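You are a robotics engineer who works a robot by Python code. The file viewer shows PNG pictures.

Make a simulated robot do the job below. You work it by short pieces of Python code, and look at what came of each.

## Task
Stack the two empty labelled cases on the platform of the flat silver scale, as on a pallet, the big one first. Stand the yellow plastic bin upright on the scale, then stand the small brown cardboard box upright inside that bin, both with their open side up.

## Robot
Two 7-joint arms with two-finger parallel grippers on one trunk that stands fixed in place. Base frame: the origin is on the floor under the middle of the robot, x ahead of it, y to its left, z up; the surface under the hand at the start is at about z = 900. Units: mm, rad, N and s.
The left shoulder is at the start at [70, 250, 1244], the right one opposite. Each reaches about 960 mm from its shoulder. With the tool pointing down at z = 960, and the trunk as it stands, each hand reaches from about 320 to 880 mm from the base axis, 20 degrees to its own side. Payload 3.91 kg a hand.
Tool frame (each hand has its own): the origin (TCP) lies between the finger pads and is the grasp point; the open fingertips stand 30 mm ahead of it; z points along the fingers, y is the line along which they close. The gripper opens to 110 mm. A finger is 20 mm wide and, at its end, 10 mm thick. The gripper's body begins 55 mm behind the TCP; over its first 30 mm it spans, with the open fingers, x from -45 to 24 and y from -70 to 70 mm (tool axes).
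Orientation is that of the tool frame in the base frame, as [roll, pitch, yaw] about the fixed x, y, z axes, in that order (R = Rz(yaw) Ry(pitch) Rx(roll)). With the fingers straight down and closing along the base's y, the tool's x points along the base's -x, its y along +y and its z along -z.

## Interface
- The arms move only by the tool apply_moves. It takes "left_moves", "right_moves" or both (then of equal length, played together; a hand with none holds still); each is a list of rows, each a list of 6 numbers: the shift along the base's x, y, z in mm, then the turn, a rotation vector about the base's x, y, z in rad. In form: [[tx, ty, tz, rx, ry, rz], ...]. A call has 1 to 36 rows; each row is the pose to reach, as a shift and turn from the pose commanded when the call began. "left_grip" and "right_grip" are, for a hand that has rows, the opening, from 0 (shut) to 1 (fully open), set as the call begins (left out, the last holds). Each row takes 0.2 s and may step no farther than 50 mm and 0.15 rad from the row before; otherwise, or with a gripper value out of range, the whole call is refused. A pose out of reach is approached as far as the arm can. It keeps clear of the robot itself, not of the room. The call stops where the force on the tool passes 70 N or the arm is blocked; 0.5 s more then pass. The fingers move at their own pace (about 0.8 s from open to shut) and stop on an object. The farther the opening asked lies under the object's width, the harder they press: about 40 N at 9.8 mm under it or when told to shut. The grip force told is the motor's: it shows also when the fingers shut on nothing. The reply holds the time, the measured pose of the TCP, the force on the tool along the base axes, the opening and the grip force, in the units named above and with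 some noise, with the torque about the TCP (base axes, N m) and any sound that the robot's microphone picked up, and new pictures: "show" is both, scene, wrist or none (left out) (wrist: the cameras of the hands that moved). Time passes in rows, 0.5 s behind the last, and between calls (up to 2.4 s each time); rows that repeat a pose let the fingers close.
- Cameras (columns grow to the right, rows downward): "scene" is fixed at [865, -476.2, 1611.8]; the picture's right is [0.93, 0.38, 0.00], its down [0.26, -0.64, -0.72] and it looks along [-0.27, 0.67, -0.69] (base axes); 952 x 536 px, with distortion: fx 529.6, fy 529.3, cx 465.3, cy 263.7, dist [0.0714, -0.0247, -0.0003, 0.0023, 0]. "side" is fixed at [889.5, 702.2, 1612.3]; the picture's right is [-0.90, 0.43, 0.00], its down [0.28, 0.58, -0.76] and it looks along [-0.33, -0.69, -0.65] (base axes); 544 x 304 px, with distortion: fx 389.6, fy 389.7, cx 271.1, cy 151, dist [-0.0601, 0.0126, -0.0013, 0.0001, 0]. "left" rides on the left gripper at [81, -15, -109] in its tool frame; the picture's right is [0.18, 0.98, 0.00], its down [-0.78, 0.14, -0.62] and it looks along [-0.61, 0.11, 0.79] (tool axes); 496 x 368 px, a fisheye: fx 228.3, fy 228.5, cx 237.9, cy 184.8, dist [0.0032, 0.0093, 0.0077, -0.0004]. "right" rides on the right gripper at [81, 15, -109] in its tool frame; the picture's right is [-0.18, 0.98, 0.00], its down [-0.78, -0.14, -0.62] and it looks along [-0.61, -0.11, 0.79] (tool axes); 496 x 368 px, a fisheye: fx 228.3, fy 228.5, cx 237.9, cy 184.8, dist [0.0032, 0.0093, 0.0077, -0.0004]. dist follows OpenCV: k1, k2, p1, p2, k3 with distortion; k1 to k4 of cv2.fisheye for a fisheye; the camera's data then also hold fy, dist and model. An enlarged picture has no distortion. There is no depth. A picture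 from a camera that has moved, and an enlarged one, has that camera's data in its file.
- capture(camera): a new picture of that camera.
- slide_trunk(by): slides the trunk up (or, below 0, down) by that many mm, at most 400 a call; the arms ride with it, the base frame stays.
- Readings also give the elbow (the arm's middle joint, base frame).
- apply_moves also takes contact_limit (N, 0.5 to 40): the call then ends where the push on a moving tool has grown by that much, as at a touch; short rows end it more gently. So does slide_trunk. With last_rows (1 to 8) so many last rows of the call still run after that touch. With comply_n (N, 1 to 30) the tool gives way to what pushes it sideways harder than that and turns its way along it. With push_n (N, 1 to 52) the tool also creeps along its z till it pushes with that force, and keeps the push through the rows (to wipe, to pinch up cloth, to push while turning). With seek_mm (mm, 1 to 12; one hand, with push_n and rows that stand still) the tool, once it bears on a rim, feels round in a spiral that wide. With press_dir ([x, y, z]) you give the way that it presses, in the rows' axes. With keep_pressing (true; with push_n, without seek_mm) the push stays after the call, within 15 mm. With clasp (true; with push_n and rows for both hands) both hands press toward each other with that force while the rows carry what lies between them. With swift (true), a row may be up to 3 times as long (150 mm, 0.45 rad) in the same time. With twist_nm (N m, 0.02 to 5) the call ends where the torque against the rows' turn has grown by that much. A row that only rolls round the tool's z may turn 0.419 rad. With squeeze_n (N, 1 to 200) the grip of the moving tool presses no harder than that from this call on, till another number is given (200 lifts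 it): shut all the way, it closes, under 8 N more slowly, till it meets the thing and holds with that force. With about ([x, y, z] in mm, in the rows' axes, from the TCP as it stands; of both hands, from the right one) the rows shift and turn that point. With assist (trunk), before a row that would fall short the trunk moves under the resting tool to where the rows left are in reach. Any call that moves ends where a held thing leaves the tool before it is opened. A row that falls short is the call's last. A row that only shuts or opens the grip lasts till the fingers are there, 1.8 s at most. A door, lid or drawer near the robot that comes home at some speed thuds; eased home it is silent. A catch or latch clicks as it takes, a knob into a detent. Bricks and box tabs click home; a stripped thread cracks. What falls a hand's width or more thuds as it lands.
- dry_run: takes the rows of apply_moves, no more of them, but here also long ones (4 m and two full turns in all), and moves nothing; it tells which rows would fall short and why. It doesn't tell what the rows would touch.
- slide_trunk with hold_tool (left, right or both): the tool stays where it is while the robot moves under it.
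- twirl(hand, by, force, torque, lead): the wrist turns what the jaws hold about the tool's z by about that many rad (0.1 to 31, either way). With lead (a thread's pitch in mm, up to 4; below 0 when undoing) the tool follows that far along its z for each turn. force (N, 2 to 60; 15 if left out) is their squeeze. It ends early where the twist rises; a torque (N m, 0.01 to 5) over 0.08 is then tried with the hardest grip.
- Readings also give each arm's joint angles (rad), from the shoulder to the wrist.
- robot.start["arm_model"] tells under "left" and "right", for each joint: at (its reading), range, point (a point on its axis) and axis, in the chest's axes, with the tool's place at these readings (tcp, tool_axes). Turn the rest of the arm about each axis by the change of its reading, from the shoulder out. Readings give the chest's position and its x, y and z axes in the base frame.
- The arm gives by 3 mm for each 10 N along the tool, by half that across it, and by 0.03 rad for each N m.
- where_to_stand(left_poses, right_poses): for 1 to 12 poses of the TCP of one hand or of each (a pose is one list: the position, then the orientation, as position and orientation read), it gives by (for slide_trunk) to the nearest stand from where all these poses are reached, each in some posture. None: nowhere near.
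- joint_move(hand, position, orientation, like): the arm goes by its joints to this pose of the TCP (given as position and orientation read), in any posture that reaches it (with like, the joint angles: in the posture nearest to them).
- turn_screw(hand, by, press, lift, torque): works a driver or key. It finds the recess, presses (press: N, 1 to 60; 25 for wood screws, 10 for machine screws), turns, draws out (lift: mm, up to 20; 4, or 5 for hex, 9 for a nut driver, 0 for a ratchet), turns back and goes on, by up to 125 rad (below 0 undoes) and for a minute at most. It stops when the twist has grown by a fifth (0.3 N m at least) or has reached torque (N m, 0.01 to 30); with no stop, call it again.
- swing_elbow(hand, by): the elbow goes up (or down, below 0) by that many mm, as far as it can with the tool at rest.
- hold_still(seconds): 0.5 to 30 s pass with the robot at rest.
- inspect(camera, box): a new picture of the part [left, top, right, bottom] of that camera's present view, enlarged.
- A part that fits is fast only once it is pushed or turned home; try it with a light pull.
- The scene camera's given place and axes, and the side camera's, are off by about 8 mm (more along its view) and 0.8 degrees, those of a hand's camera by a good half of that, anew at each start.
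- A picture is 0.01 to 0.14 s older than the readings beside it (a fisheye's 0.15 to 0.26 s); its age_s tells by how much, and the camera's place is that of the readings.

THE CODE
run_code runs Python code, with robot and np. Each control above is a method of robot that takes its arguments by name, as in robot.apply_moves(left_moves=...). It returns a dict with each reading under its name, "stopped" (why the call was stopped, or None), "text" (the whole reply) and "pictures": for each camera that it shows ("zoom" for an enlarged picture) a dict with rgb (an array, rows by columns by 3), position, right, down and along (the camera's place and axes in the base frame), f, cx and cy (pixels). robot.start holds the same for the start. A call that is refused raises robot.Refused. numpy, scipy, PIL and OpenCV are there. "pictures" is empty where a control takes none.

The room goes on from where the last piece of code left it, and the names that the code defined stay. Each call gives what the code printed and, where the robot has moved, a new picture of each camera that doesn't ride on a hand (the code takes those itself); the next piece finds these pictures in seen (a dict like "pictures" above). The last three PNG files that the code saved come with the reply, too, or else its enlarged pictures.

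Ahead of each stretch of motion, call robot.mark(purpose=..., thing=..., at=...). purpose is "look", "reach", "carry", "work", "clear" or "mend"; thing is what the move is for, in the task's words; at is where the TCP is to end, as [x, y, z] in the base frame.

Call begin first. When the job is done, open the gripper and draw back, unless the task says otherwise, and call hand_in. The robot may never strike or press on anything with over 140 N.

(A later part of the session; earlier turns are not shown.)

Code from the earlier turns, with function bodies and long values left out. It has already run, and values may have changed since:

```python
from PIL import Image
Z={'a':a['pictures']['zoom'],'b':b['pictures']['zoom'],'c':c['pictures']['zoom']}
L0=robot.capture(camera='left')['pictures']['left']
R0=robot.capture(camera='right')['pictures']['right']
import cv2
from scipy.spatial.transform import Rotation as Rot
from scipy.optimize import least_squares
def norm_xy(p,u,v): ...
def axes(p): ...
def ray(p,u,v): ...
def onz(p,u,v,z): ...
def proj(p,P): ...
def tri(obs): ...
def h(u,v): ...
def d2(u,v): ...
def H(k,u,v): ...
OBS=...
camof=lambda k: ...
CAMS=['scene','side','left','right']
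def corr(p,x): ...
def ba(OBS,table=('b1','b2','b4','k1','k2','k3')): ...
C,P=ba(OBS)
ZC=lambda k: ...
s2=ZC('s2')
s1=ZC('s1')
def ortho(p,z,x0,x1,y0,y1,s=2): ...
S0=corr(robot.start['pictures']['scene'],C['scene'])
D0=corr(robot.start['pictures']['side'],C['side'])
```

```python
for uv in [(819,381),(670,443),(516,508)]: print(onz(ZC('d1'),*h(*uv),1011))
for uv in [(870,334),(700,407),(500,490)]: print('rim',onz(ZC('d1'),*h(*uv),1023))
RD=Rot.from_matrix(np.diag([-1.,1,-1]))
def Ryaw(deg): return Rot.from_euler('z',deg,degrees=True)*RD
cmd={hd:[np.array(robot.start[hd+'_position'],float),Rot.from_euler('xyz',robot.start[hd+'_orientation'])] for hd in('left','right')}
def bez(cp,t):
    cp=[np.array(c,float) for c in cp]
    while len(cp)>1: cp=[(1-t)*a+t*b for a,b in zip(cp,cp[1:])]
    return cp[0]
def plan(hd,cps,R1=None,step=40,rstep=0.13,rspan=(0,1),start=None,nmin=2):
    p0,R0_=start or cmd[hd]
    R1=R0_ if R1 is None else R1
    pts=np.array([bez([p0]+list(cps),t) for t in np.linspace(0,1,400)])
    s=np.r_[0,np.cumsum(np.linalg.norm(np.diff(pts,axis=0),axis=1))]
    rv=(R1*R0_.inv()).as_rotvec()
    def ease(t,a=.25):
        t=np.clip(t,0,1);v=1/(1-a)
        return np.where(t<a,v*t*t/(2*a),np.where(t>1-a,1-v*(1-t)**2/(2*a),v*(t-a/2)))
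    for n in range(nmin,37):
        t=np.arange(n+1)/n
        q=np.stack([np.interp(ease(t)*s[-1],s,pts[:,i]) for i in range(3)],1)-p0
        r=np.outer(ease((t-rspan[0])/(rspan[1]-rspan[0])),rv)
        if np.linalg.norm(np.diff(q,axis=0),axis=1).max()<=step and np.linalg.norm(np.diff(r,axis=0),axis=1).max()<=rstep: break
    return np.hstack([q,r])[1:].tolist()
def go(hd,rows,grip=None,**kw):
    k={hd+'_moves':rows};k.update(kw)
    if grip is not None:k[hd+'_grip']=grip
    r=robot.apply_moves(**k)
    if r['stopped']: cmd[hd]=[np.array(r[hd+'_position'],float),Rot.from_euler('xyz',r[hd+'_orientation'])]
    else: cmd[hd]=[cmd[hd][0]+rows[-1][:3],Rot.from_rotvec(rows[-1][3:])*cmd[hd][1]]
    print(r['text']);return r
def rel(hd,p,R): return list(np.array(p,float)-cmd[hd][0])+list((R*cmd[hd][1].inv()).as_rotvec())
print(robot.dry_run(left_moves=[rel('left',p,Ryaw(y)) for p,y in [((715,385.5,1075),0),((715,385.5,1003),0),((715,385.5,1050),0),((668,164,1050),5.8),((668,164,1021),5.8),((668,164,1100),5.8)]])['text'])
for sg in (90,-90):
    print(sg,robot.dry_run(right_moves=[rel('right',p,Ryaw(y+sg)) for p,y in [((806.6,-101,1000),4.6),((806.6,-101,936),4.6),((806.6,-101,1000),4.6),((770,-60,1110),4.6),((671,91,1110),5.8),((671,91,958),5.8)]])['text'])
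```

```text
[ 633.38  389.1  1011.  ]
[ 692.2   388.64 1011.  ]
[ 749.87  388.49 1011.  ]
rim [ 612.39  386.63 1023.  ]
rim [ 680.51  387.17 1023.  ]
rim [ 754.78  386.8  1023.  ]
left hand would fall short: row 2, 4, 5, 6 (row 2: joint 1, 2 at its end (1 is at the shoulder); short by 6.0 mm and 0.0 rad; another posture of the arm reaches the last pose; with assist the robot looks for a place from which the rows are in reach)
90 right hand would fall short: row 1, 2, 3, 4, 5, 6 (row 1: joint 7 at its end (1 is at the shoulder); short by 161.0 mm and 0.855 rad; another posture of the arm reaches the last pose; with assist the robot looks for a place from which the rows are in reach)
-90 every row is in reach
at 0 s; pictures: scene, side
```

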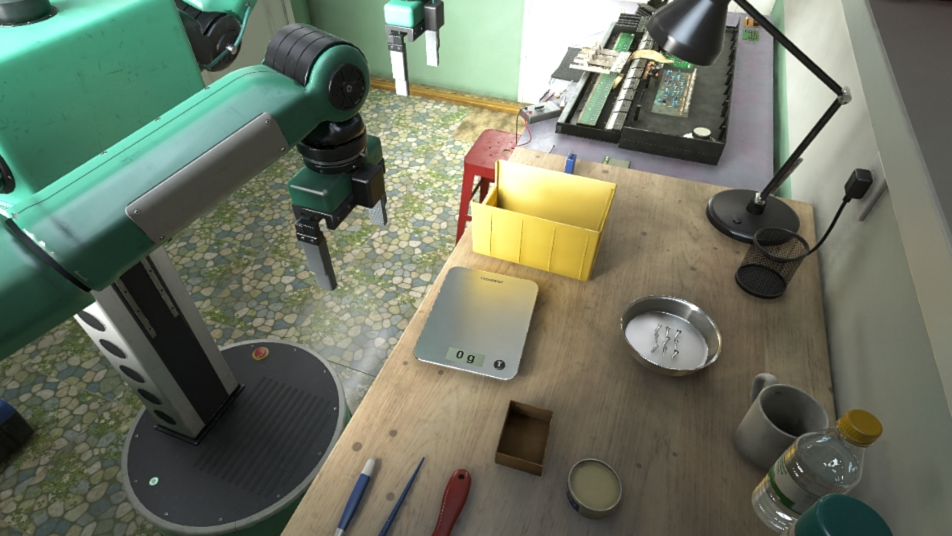

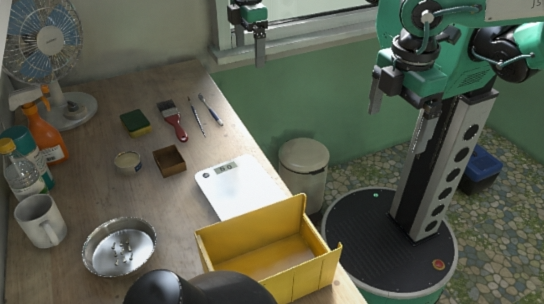

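```python
def Rt(tilt,yaw=0): return Rot.from_euler('z',yaw,degrees=True)*Rot.from_euler('y',-tilt,degrees=True)*RD
print(Rt(30).as_matrix())
AM=robot.start['arm_model'];CH=np.array(robot.start['chest position']);CA=np.array(robot.start['chest axes']).T
def fk(hd,q,dz=0):
    m=AM[hd];pts=np.array(m['point']+[m['tcp']],float);ax=np.array(m['axis'],float);T=np.array(m['tool_axes'],float).T
    for i in range(7):
        R=Rot.from_rotvec(ax[i]/np.linalg.norm(ax[i])*(q[i]-m['at'][i])).as_matrix()
        pts[i+1:]=(pts[i+1:]-pts[i])@R.T+pts[i];ax[i+1:]=ax[i+1:]@R.T;T=R@T
    return pts@CA.T+CH+[0,0,dz],CA@T
def ik(hd,p,R,q0,dz=0):
    rg=np.array(AM[hd]['range']);q0=np.clip(q0,rg[:,0]+1e-3,rg[:,1]-1e-3)
    def f(q):
        pts,T=fk(hd,q,dz);return np.r_[pts[-1]-p,300*(Rot.from_matrix(T)*R.inv()).as_rotvec(),1.0*(q-q0)]
    s=least_squares(f,q0,bounds=(rg[:,0],rg[:,1]));return s.x,np.linalg.norm(s.fun[:6])
for t in (25,30,35,40,45):
    for gx in (712,657):
        seq=[((gx-35,240.5,1075),0),((gx,240.5,1010),0),((gx,240.5,1055),0),((gx-32,19,1055),5.8),((gx-32,19,1028),5.8),((gx-60,19,1100),5.8)]
        q,e=ik('right',np.array(seq[1][0]),Rt(t),np.array(AM['right']['at']))
        print(t,gx,robot.dry_run(right_moves=[rel('right',p,Rt(t,y)) for p,y in seq])['text'],q,round(e,1),fk('right',q)[0][[3,5]].tolist())
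```

```text
[[-0.87  0.    0.5 ]
 [ 0.    1.    0.  ]
 [-0.5   0.   -0.87]]
25 712 right hand would fall short: row 2 (row 2: joint 2 at its end (1 is at the shoulder); short by 3.0 mm and 0.0 rad; another posture of the arm reaches the last pose; with assist the robot looks for a place from which the rows are in reach) [ 1.46 -0.4  -1.57  0.65 -2.06  1.3  -2.02] 4.6 [[429.5934754442683, -75.55718887534348, 1204.8042950521592], [628.9277913174461, 235.9612834778813, 1182.1239159707063]]
25 657 every row is in reach [ 1.55 -0.33 -1.75  0.92 -1.91  1.3  -1.8 ] 0.0 [[442.91720183621896, -100.92540707750086, 1235.1575624771845], [576.6718955646986, 240.53693091152675, 1182.1941113250848]]
30 712 every row is in reach [ 1.53 -0.4  -1.78  0.7  -1.94  1.21 -1.92] 0.0 [[431.56141790379115, -75.93614868732689, 1227.0997424301715], [616.9670410263321, 240.5358802071832, 1174.5406539370363]]
30 657 every row is in reach [ 1.56 -0.32 -1.77  0.99 -2.    1.29 -1.72] 0.0 [[444.7664896771504, -105.55663901524518, 1235.998755537092], [561.9691938657063, 240.53287062972703, 1174.5373919134513]]
35 712 every row is in reach [ 1.55 -0.38 -1.82  0.78 -2.02  1.18 -1.82] 0.0 [[435.2286601905221, -83.39180975543266, 1230.588346762871], [602.989618024394, 240.53567123049228, 1165.6312129803923]]
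35 657 right hand would fall short: row 1 (row 1: the arm would meet the other arm; short by 18.0 mm and 0.035 rad; another posture of the arm reaches the last pose; with assist the robot looks for a place from which the rows are in reach) [ 1.56 -0.31 -1.8   1.04 -2.09  1.28 -1.64] 0.0 [[445.9627266151276, -108.69164605225596, 1235.8251158097842], [547.9899672211446, 240.52857329708115, 1165.6284146289975]]
40 712 every row is in reach [ 1.55 -0.37 -1.85  0.84 -2.12  1.17 -1.72] 0.0 [[437.7139255063175, -88.93852797175121, 1230.36705030971], [589.8400136552189, 240.53123823545087, 1155.5374252620493]]
40 657 right hand would fall short: row 1, 2, 3 (row 1: the arm would meet the other arm; short by 32.0 mm and 0.07 rad; another posture of the arm reaches the last pose; with assist the robot looks for a place from which the rows are in reach) [ 1.56 -0.31 -1.82  1.08 -2.19  1.28 -1.57] 0.0 [[446.62610723834115, -110.53424454557506, 1234.7062225688776], [534.840630249208, 240.5241889157476, 1155.535073324613]]
45 712 every row is in reach [ 1.54 -0.36 -1.87  0.89 -2.22  1.16 -1.64] 0.0 [[439.251598690164, -92.60372316681328, 1229.0152169891794], [577.6202786858837, 240.52644017705003, 1144.336143119892]]
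45 657 right hand would fall short: row 1, 2, 3 (row 1: the arm would meet the other arm; short by 38.0 mm and 0.087 rad; another posture of the arm reaches the last pose; with assist the robot looks for a place from which the rows are in reach) [ 1.55 -0.31 -1.84  1.12 -2.28  1.29 -1.5 ] 0.0 [[446.8225033690545, -111.20893594836959, 1232.8404894510325], [522.6212294634139, 240.51982441996824, 1144.334252678149]]
at 0 s; pictures: scene, side
```

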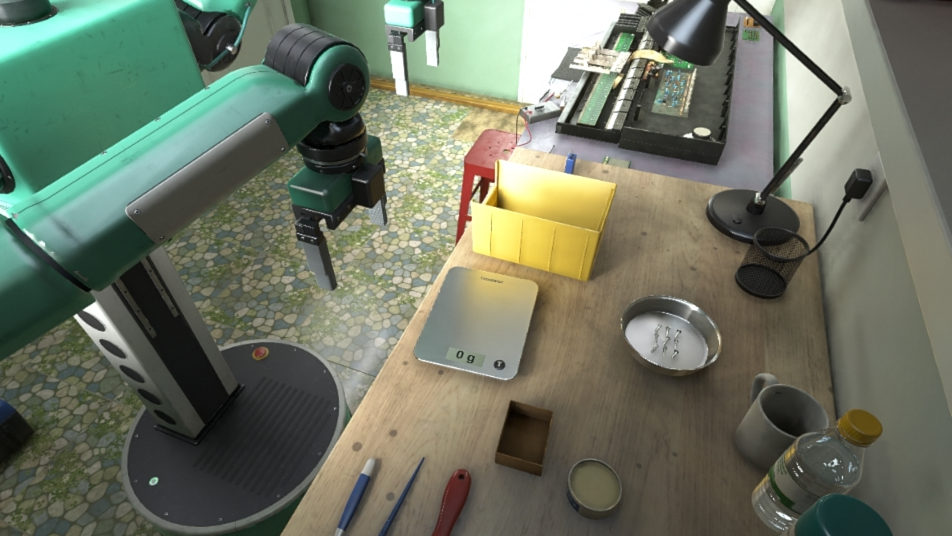

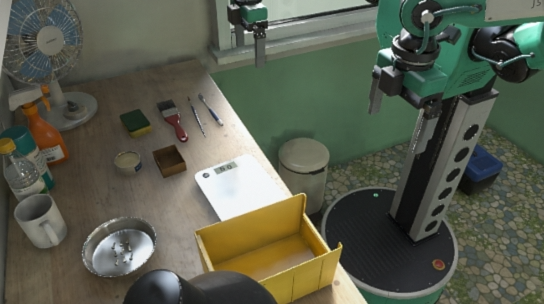

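```python
rows=plan('right',[(680,80,1170),(690,235,1130),(695,240.5,1072)],Rt(33),step=42,rspan=(0,.85))
d=robot.dry_run(right_moves=rows+[rel('right',(711,240.5,1008),Rt(33)),rel('right',(711,240.5,1050),Rt(33))]);print(len(rows),d['text'])
if 'every row' in d['text']:
    robot.mark(purpose='reach',thing='yellow plastic bin',at=[711,240.5,1008])
    r=go('right',rows,grip=0.36)
    Z['r5']=robot.inspect(camera='right',box=[130,40,370,240])['pictures']['zoom']
    Z['s3']=robot.inspect(camera='scene',box=[450,110,640,290])['pictures']['zoom']
```

```text
13 every row is in reach
time: 3.7
left_position: [466.6, 314.5, 1227.4]
left_orientation: [-3.141, -0.002, 3.141]
left_force: [0.4, 0.0, 0.3]
left_moment: [0.02, 0.01, -0.01]
left_grip_width: 110.4
left_gripper_force: 0.1
left_joint angles: [-0.344, 2.314, 0.522, 2.051, 2.224, -1.319, 0.721]
left_elbow: [179.5, 537.6, 1500.3]
right_position: [694.8, 239.5, 1072.7]
right_orientation: [-3.141, 0.574, 3.139]
right_force: [0.1, 0.0, 0.0]
right_moment: [0.03, -0.01, -0.01]
right_grip_width: 39.8
right_gripper_force: 0.0
right_joint angles: [1.628, -0.326, -1.698, 0.904, -1.997, 1.314, -1.822]
right_elbow: [442.8, -101.6, 1262.5]
right joints allow a turn about the tool's z of: [5.061, -1.222]
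trunk travel left (down, up): [-679.0, 261.0]
chest position: [5.1, 3.2, 1244.8]
chest axes: [[1.0, 0.0, -0.0037], [0.0, 1.0, -0.002], [0.0037, 0.002, 1.0]]
at 4 s; pictures: scene, side, 038_zoom.png, 039_zoom.png
```

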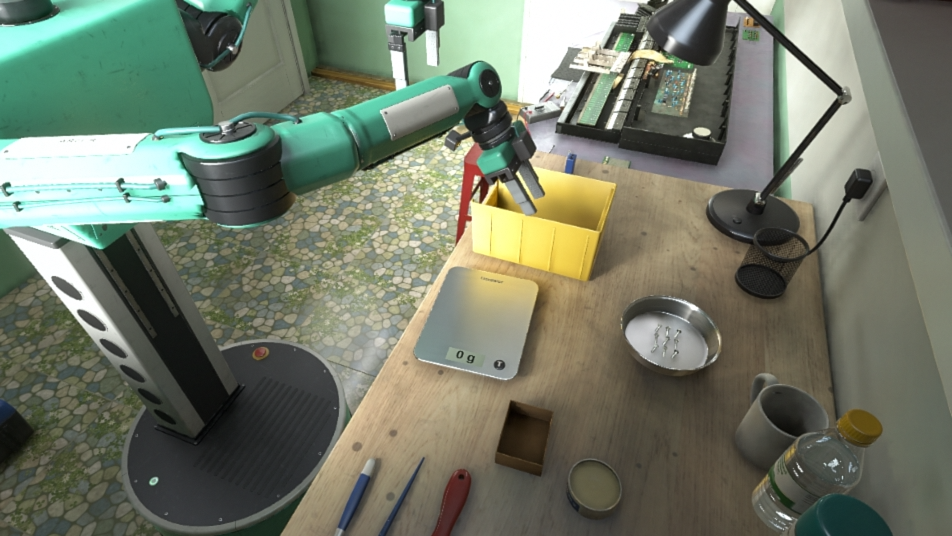

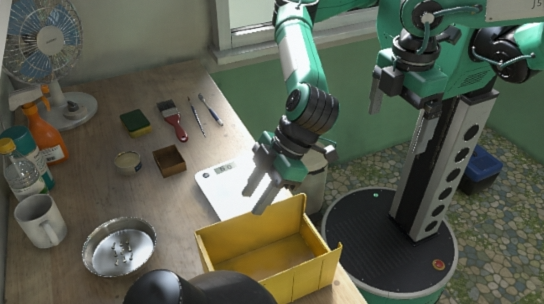

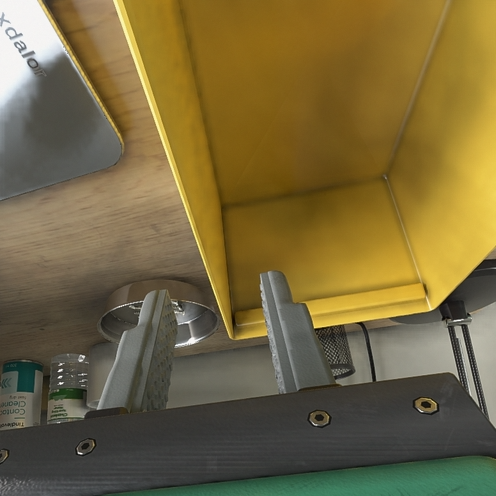

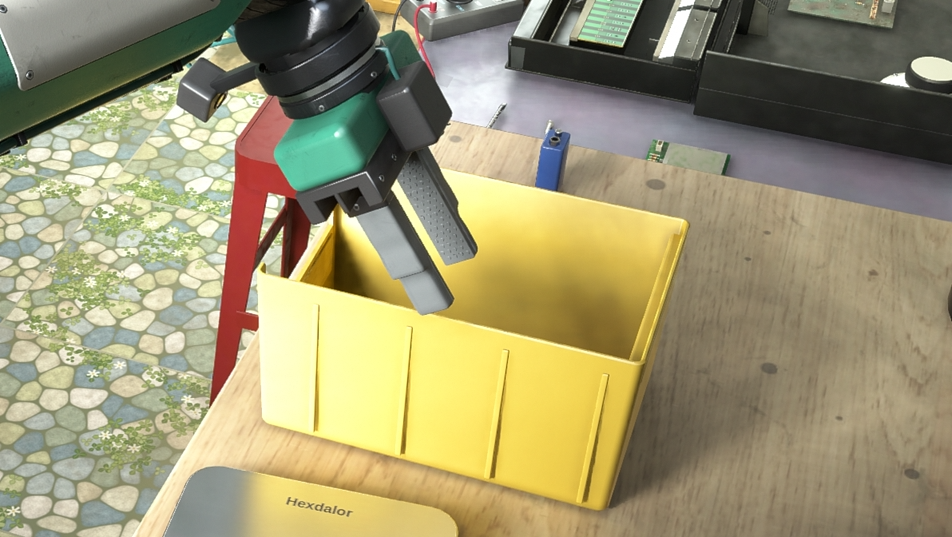

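```python
r5=ZC('r5')
for uv in [(118,0),(176,170),(232,337)]: print(onz(r5,*uv,1022.5))
print(proj(r5,P['c2']),proj(r5,P['c3']))
Rm=Rot.from_euler('xyz',r['right_orientation']);pm=np.array(r['right_position'])
for s in(-1,1):
    for x in (-10,10):
        t=pm+Rm.apply([x,s*20,30]);print(s,x,proj(r5,t),proj(ZC('s3'),t))
print('floor',tri([(r5,385,176),(ZC('r4'),)+h(480,645),(ZC('l1'),309,407)]))
```

```text
[ 613.56  237.56 1022.5 ]
[ 662.06  238.01 1022.5 ]
[ 828.2   238.82 1022.5 ]
[234.31 335.61] [432.01 307.76]
-1 -10 [172.78 322.26] [453.97 299.59]
-1 10 [161.34 284.85] [423.61 307.89]
1 -10 [257.12 309.3 ] [473.48 259.31]
1 10 [251.95 269.84] [443.74 267.9 ]
floor (array([819.82, 380.13, 905.01]), [0.8, 0.3, 0.6])
at 4 s; pictures: none, as the robot has not moved
```

```python
r=go('right',plan('right',[(711,239.5,1008)],step=22))
r=go('right',[[0]*6],grip=0)
Z['r6']=robot.inspect(camera='right',box=[130,40,370,240])['pictures']['zoom']
Z['s4']=robot.inspect(camera='scene',box=[450,110,640,290])['pictures']['zoom']
```

```text
time: 5.0
left_position: [465.5, 315.0, 1227.2]
left_orientation: [-3.141, -0.002, 3.141]
left_force: [-0.4, 0.0, -0.2]
left_moment: [0.04, 0.01, -0.01]
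left_grip_width: 110.4
left_gripper_force: 0.2
left_joint angles: [-0.344, 2.314, 0.522, 2.053, 2.224, -1.319, 0.721]
left_elbow: [179.5, 537.6, 1500.3]
right_position: [708.7, 237.7, 1008.4]
right_orientation: [-3.141, 0.574, 3.14]
right_force: [-0.5, 0.0, -0.9]
right_moment: [0.01, 0.02, 0.01]
right_grip_width: 39.8
right_gripper_force: 0.0
right_joint angles: [1.531, -0.361, -1.761, 0.801, -2.037, 1.22, -1.838]
right_elbow: [438.1, -91.0, 1226.0]
right joints allow a turn about the tool's z of: [4.712, -1.222]
trunk travel left (down, up): [-679.0, 261.0]
chest position: [5.1, 3.6, 1244.8]
chest axes: [[1.0, 0.0, -0.0037], [0.0, 1.0, -0.0023], [0.0037, 0.0023, 1.0]]
time: 5.7
left_position: [465.4, 314.7, 1227.2]
left_orientation: [-3.141, -0.002, 3.141]
left_force: [0.3, -0.5, -0.8]
left_mean force: [-0.06, 0.38, 0.17]
left_moment: [-0.01, -0.03, 0.02]
left_grip_width: 110.4
left_gripper_force: 0.1
left_joint angles: [-0.344, 2.314, 0.522, 2.051, 2.224, -1.319, 0.719]
left_elbow: [179.5, 537.6, 1500.3]
right_position: [710.1, 238.5, 1010.2]
right_orientation: [3.123, 0.582, 3.131]
right_force: [-1.4, -0.8, 1.8]
right_mean force: [0.0, 0.2, 1.16]
right_moment: [0.54, -0.12, 0.07]
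right_grip_width: 2.9
right_gripper_force: 39.9
right_joint angles: [1.532, -0.351, -1.759, 0.817, -2.042, 1.208, -1.826]
right_elbow: [438.5, -92.1, 1225.7]
right joints allow a turn about the tool's z of: [4.712, -1.222]
trunk travel left (down, up): [-679.0, 261.0]
chest position: [4.8, 3.1, 1244.8]
chest axes: [[1.0, 0.0, -0.0034], [0.0, 1.0, -0.0019], [0.0034, 0.0019, 1.0]]
at 6 s; pictures: scene, side, 043_zoom.png, 044_zoom.png
```

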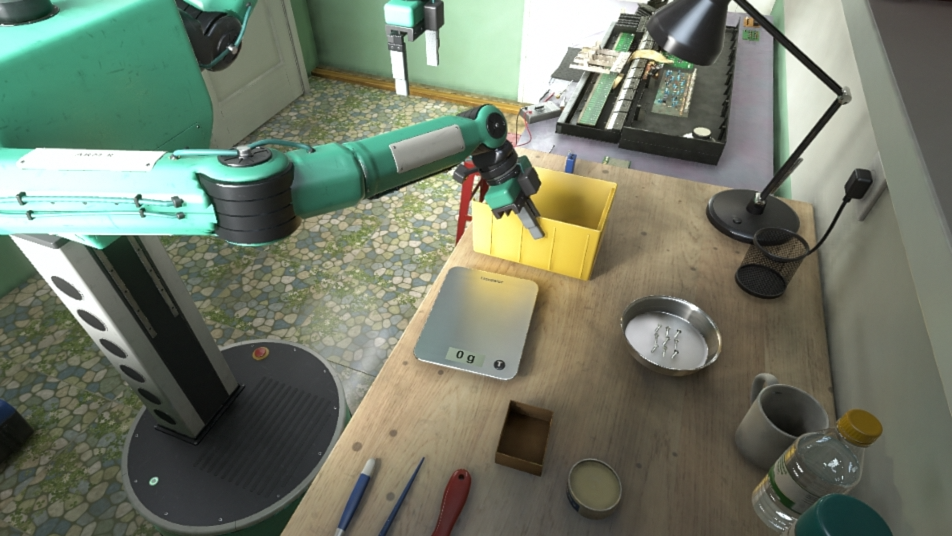

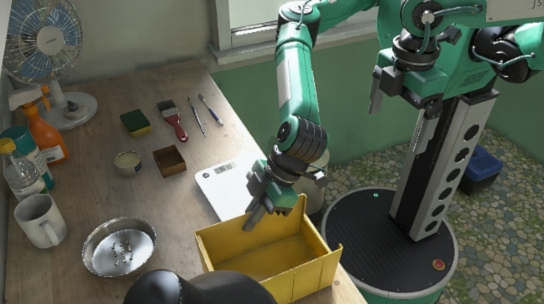

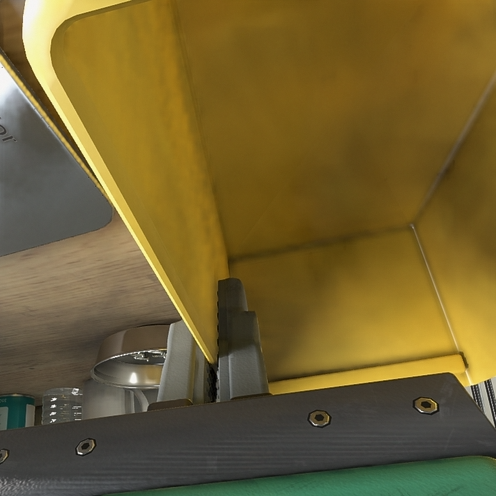

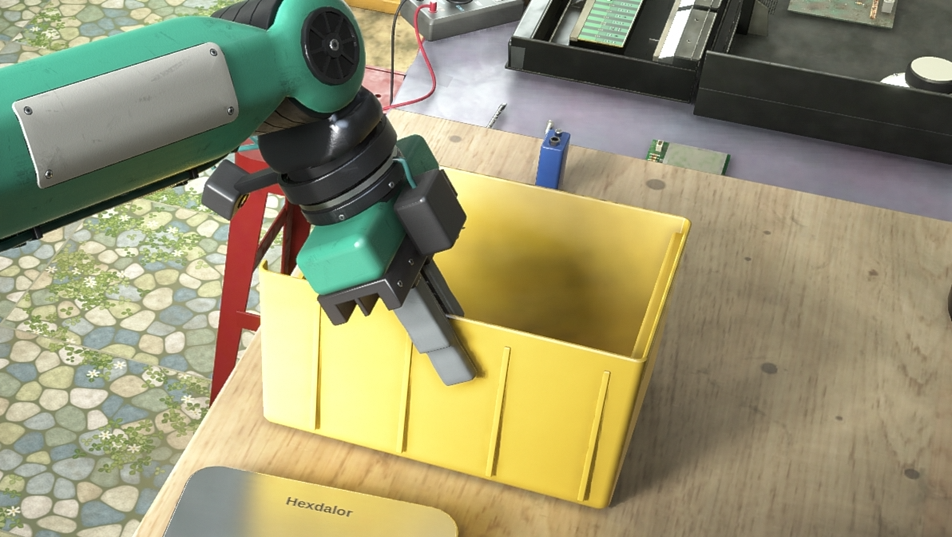

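```python
rows=plan('right',[(711,239.5,1085),(700,190,1075),(678.5,18,1085),(678.5,18,1046)],Rt(33,5.8),step=28,rspan=(.2,.95))
d=robot.dry_run(right_moves=rows);print(np.array(rows)[:,:3],d['text'])
if 'every row' in d['text']:
    robot.mark(purpose='carry',thing='yellow plastic bin',at=[678.5,18,1026])
    r=go('right',rows)
    Z['s5']=robot.inspect(camera='scene',box=[370,210,600,400])['pictures']['zoom']
    Z['d5']=robot.inspect(camera='side',box=[160,110,330,250])['pictures']['zoom']
    Z['l5']=robot.inspect(camera='left',box=[60,80,200,210])['pictures']['zoom']
    Image.fromarray(Z['s5']['rgb']).save('s5.png')
    Image.fromarray(Z['d5']['rgb']).resize((1088,614),Image.LANCZOS).save('d5.png')
    Image.fromarray(Z['l5']['rgb']).resize((992,992),Image.LANCZOS).save('l5.png')
```

```text
[[  -0.01   -0.06    4.28]
 [  -0.25   -1.19   17.08]
 [  -1.61   -8.26   37.09]
 [  -5.19  -28.96   54.36]
 [  -9.39  -55.26   62.28]
 [ -13.51  -82.58   65.66]
 [ -17.51 -110.12   66.64]
 [ -21.38 -137.68   65.92]
 [ -25.13 -165.16   63.49]
 [ -28.71 -192.06   58.63]
 [ -31.28 -211.9    51.17]
 [ -32.4  -220.7    42.18]
 [ -32.5  -221.5    38.  ]] every row is in reach
time: 9.5
left_position: [465.9, 314.5, 1227.0]
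left_orientation: [-3.141, -0.002, 3.141]
left_force: [0.7, -0.4, 1.1]
left_moment: [0.03, 0.01, 0.01]
left_grip_width: 110.4
left_gripper_force: 0.1
left_joint angles: [-0.342, 2.311, 0.52, 2.053, 2.222, -1.321, 0.719]
left_elbow: [179.9, 541.2, 1496.2]
right_position: [676.3, 16.1, 1047.4]
right_orientation: [-3.139, 0.574, -3.043]
right_force: [-0.4, 0.7, -3.1]
right_moment: [-0.22, -0.01, -0.02]
right_grip_width: 2.9
right_gripper_force: 40.0
right_joint angles: [1.641, 0.284, -1.751, 1.614, -2.084, 1.246, -1.775]
right_elbow: [457.0, -343.6, 1268.2]
right joints allow a turn about the tool's z of: [5.411, -1.396]
trunk travel left (down, up): [-679.0, 261.0]
chest position: [4.9, 0.7, 1244.8]
chest axes: [[1.0, 0.0, -0.0041], [0.0, 1.0, -0.0011], [0.0041, 0.0011, 1.0]]
at 10 s; pictures: scene, side, s5.png, d5.png, l5.png
```

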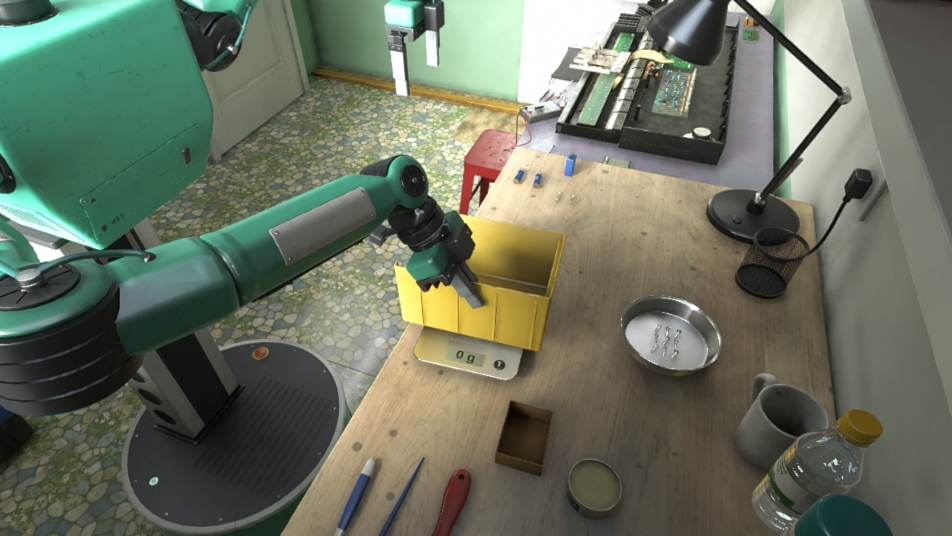

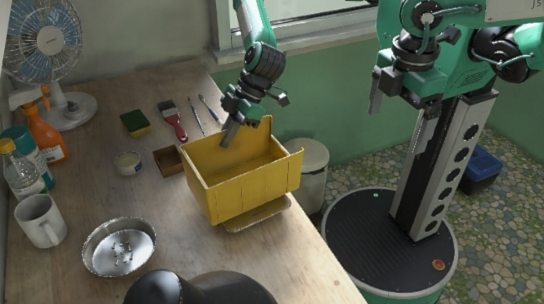

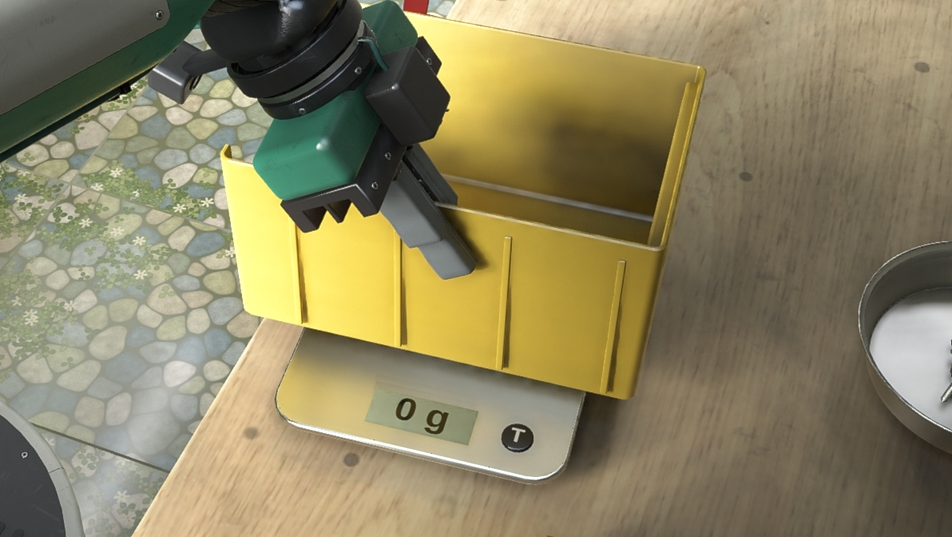

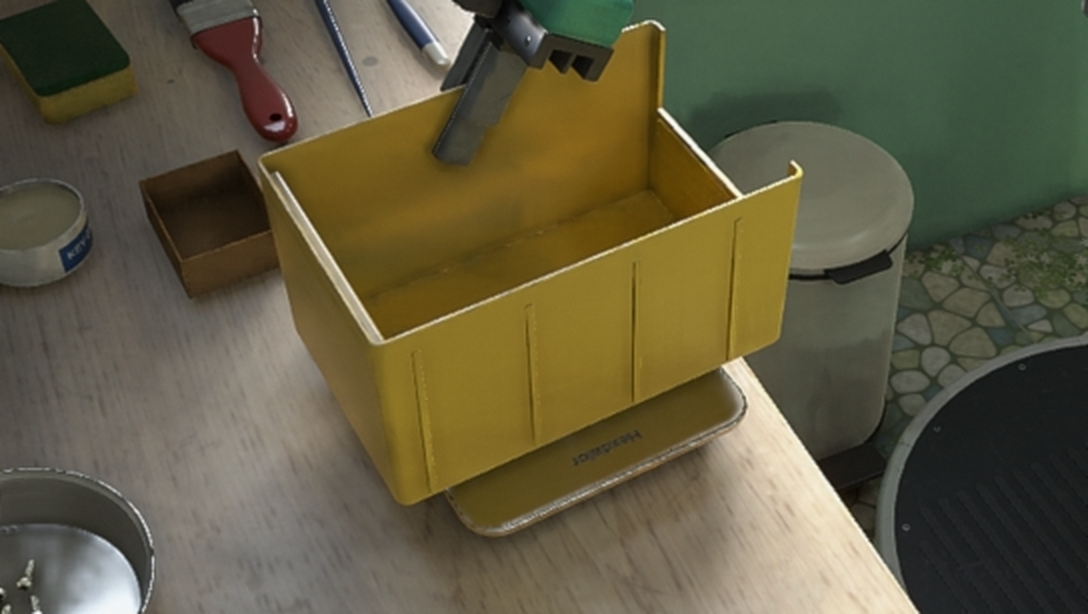

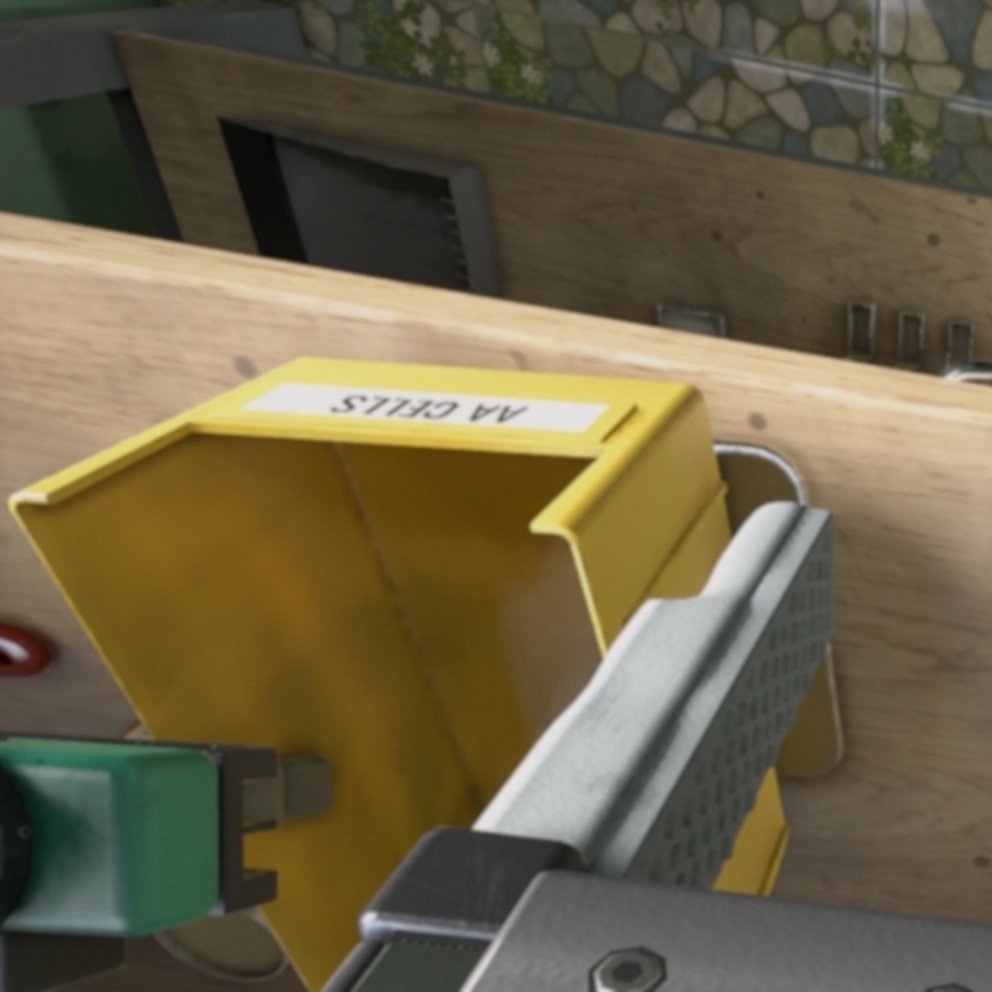

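```python
s5,d5,l5=ZC('s5'),ZC('d5'),ZC('l5')
Q={'f1':tri([(s5,228,145),(d5,)+h(663,29),(l5,)+h(47,497)]),
'f2':tri([(d5,)+h(792,162),(l5,)+h(532,525)]),
'c2':tri([(s5,663,250),(d5,)+h(260,158)]),
'c3':tri([(s5,703,67),(d5,)+h(378,346)])}
for k in Q: print(k,Q[k],P[k])
A=np.array([P[k] for k in Q]);B=np.array([Q[k][0] for k in Q])
Rb,_=Rot.align_vectors(B-B.mean(0),A-A.mean(0));print(Rb.as_euler('xyz',degrees=True))
f=lambda p:Rb.apply(np.array(p)-A.mean(0))+B.mean(0)
for p in [(710.5,313,898),(594,240,898),(827,240,898),(827,386,898),(594,386,898)]: print(f(p))
```

```text
f1 (array([ 561.08,   17.56, 1060.88]), [0.3, 0.5, 0.6]) [ 594.01  249.34 1022.26]
f2 (array([ 548.49,  143.39, 1056.96]), [0.9, 0.9]) [ 593.92  376.62 1023.44]
c2 (array([ 792.46,   30.93, 1058.87]), [0.6, 0.6]) [ 826.32  240.84 1022.38]
c3 (array([ 777.62,  176.98, 1054.94]), [0.2, 0.2]) [ 825.35  385.01 1023.76]
[-2.18  0.55  5.75]
[669.79  87.48 933.04]
[561.21   3.23 936.94]
[793.03  26.57 934.7 ]
[778.36 171.72 929.14]
[546.54 148.38 931.39]
at 10 s; pictures: none, as the robot has not moved
```

```python
Rfix=Rot.from_euler('z',5.8,degrees=True)*Rb.inv()
rows=plan('right',[(679,17.5,1025)],Rfix*cmd['right'][1],step=5,rspan=(0,.65))
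r=go('right',rows,contact_limit=6)
Z['s6']=robot.inspect(camera='scene',box=[370,210,600,400])['pictures']['zoom']
```

```text
time: 11.8
left_position: [465.7, 314.5, 1226.9]
left_orientation: [-3.141, -0.002, 3.141]
left_force: [-0.4, 0.1, 0.4]
left_moment: [0.01, -0.01, 0.02]
left_grip_width: 110.4
left_gripper_force: 0.1
left_joint angles: [-0.342, 2.311, 0.52, 2.051, 2.222, -1.321, 0.719]
left_elbow: [179.9, 541.2, 1496.2]
right_position: [677.8, 15.5, 1027.7]
right_orientation: [3.093, 0.582, -3.065]
right_force: [-0.5, 0.3, -1.7]
right_moment: [-0.24, 0.23, -0.03]
right_grip_width: 2.9
right_gripper_force: 39.9
right_joint angles: [1.606, 0.302, -1.756, 1.62, -2.121, 1.194, -1.758]
right_elbow: [457.9, -348.3, 1256.2]
right joints allow a turn about the tool's z of: [5.411, -1.396]
trunk travel left (down, up): [-679.0, 261.0]
chest position: [4.6, 0.7, 1244.7]
chest axes: [[1.0, 0.0, -0.0038], [0.0, 1.0, -0.0011], [0.0038, 0.0011, 1.0]]
stopped in row 6 (right hand): the force on the tool changed by as much as was asked; the commanded pose now lies on the row's line, as far along as the tool got
at 12 s; pictures: scene, side, 053_zoom.png
```

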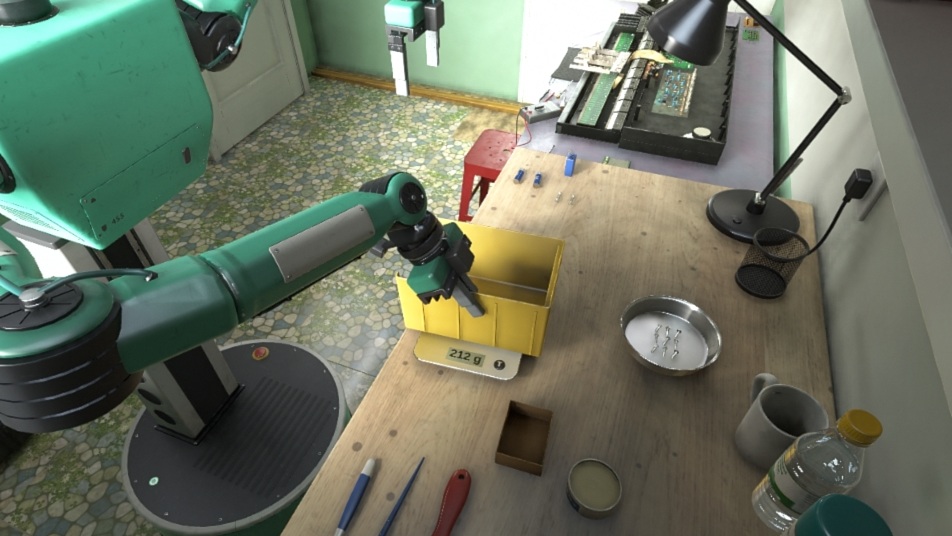

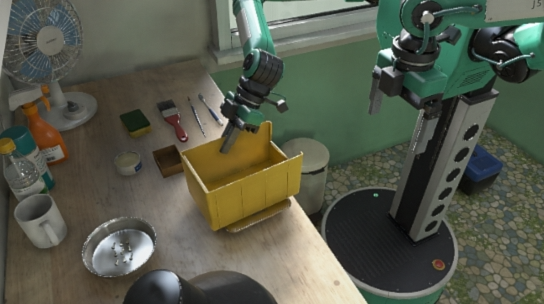

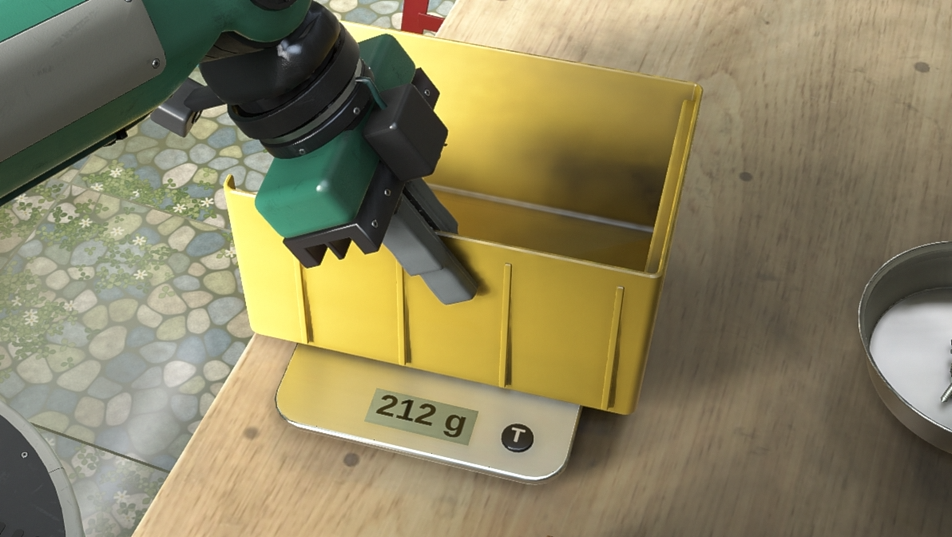

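```python
robot.mark(purpose='clear',thing='yellow plastic bin',at=[680,8,1100])
r=go('right',[[0]*6],grip=0.4)
r=go('right',plan('right',[(676,15,1070),(680,8,1100)],step=30))
bc=np.mean([P[k] for k in('B1','B2','B3','B4')],0);e=(P['B1']-P['B4']+P['B2']-P['B3']);by=np.degrees(np.arctan2(-e[0],e[1]));print(bc,by)
cmd['right']=[np.array(r['right_position'],float),Rot.from_euler('xyz',r['right_orientation'])]
rows=plan('right',[(710,-60,1125),(bc[0],bc[1]-5,1110),(bc[0],bc[1],1000)],Ryaw(by-90),step=35,rstep=.14,rspan=(0,1))
d=robot.dry_run(right_moves=rows+[rel('right',(bc[0],bc[1],937),Ryaw(by-90))]);print(np.array(rows),d['text'])
if 'every row' in d['text'] and not r['stopped']:
    robot.mark(purpose='reach',thing='small brown cardboard box',at=[float(bc[0]),float(bc[1]),938])
    r=go('right',rows,grip=0.78)
    Z['r7']=robot.inspect(camera='right',box=[150,60,350,240])['pictures']['zoom']
    Z['s7']=robot.inspect(camera='scene',box=[370,210,600,400])['pictures']['zoom']
    Z['d7']=robot.inspect(camera='side',box=[160,110,330,250])['pictures']['zoom']
    Image.fromarray(Z['s7']['rgb']).save('s7.png')
    Image.fromarray(Z['d7']['rgb']).resize((1088,614),Image.LANCZOS).save('d7.png')
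    Image.fromarray(Z['r7']['rgb']).resize((992,992),Image.LANCZOS).save('r7.png')
```

```text
time: 12.6
left_position: [465.7, 314.5, 1227.0]
left_orientation: [-3.141, -0.002, 3.141]
left_force: [0.2, 0.4, 1.0]
left_mean force: [-0.01, 0.09, 0.15]
left_moment: [0.0, -0.01, -0.01]
left_grip_width: 110.4
left_gripper_force: 0.1
left_joint angles: [-0.344, 2.311, 0.52, 2.051, 2.222, -1.321, 0.719]
left_elbow: [182.3, 538.4, 1500.2]
right_position: [678.5, 15.9, 1028.7]
right_orientation: [3.095, 0.59, -3.064]
right_force: [-0.4, 0.8, 0.3]
right_mean force: [0.18, 0.05, -0.49]
right_moment: [-0.02, 0.02, 0.01]
right_grip_width: 44.2
right_gripper_force: 0.0
right_joint angles: [1.604, 0.3, -1.758, 1.62, -2.133, 1.192, -1.751]
right_elbow: [457.9, -348.3, 1256.2]
right joints allow a turn about the tool's z of: [5.411, -1.396]
trunk travel left (down, up): [-679.0, 261.0]
chest position: [4.6, 0.7, 1244.8]
chest axes: [[1.0, 0.0, -0.0038], [0.0, 1.0, -0.0011], [0.0038, 0.0011, 1.0]]
time: 13.9
left_position: [467.7, 312.3, 1227.3]
left_orientation: [-3.141, -0.002, 3.141]
left_force: [0.0, -0.3, 0.4]
left_moment: [0.01, -0.01, 0.05]
left_grip_width: 110.4
left_gripper_force: 0.1
left_joint angles: [-0.344, 2.311, 0.52, 2.051, 2.222, -1.321, 0.717]
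left_elbow: [182.3, 538.4, 1500.2]
right_position: [680.1, 9.2, 1100.3]
right_orientation: [3.094, 0.588, -3.064]
right_force: [1.0, -0.1, -0.6]
right_moment: [-0.01, 0.03, 0.01]
right_grip_width: 44.2
right_gripper_force: 0.1
right_joint angles: [1.7, 0.325, -1.695, 1.637, -2.019, 1.257, -1.815]
right_elbow: [455.1, -359.9, 1292.1]
right joints allow a turn about the tool's z of: [5.411, -1.222]
trunk travel left (down, up): [-679.0, 261.0]
chest position: [4.5, 0.5, 1244.8]
chest axes: [[1.0, 0.0, -0.0037], [0.0, 1.0, -0.001], [0.0037, 0.001, 1.0]]
[ 806.58 -100.98  927.59] 4.5478643436283654
[[   0.96   -2.17    0.77    0.      0.01   -0.02]
 [   4.12   -8.62    2.91    0.02    0.02   -0.06]
 [  10.21  -19.1     5.93    0.04    0.05   -0.14]
 [  20.21  -33.12    8.88    0.06    0.09   -0.26]
 [  33.33  -48.11   10.24    0.1     0.13   -0.38]
 [  47.73  -61.9     9.17    0.13    0.18   -0.51]
 [  62.84  -74.38    5.35    0.16    0.22   -0.64]
 [  77.99  -85.36   -1.57    0.19    0.26   -0.77]
 [  92.36  -94.58  -11.9     0.22    0.31   -0.89]
 [ 104.94 -101.73  -25.63    0.26    0.35   -1.02]
 [ 114.83 -106.67  -42.23    0.29    0.4    -1.15]
 [ 121.59 -109.49  -60.78    0.32    0.44   -1.28]
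 [ 125.02 -110.48  -77.89    0.35    0.48   -1.39]
 [ 126.2  -110.5   -90.32    0.37    0.51   -1.47]
 [ 126.46 -110.29  -97.8     0.38    0.52   -1.52]
 [ 126.48 -110.18 -100.3     0.38    0.53   -1.53]] every row is in reach
time: 17.7
left_position: [467.6, 312.3, 1227.4]
left_orientation: [-3.141, -0.002, 3.141]
left_force: [-0.7, 0.7, 0.7]
left_moment: [-0.01, -0.05, -0.01]
left_grip_width: 110.4
left_gripper_force: 0.1
left_joint angles: [-0.34, 2.311, 0.52, 2.053, 2.222, -1.321, 0.719]
left_elbow: [177.4, 537.7, 1497.4]
right_position: [806.9, -100.8, 999.0]
right_orientation: [-3.139, 0.001, 1.645]
right_force: [-0.5, 0.1, -0.1]
right_moment: [0.05, 0.03, -0.01]
right_grip_width: 86.0
right_gripper_force: 0.1
right_joint angles: [1.494, 0.077, -1.55, 0.572, -1.625, 1.515, -1.15]
right_elbow: [469.2, -259.8, 1215.0]
right joints allow a turn about the tool's z of: [4.189, -1.745]
trunk travel left (down, up): [-679.0, 261.0]
chest position: [5.0, 0.6, 1244.8]
chest axes: [[1.0, 0.0, -0.0041], [0.0, 1.0, -0.001], [0.0041, 0.001, 1.0]]
at 18 s; pictures: scene, side, s7.png, d7.png, r7.png
```

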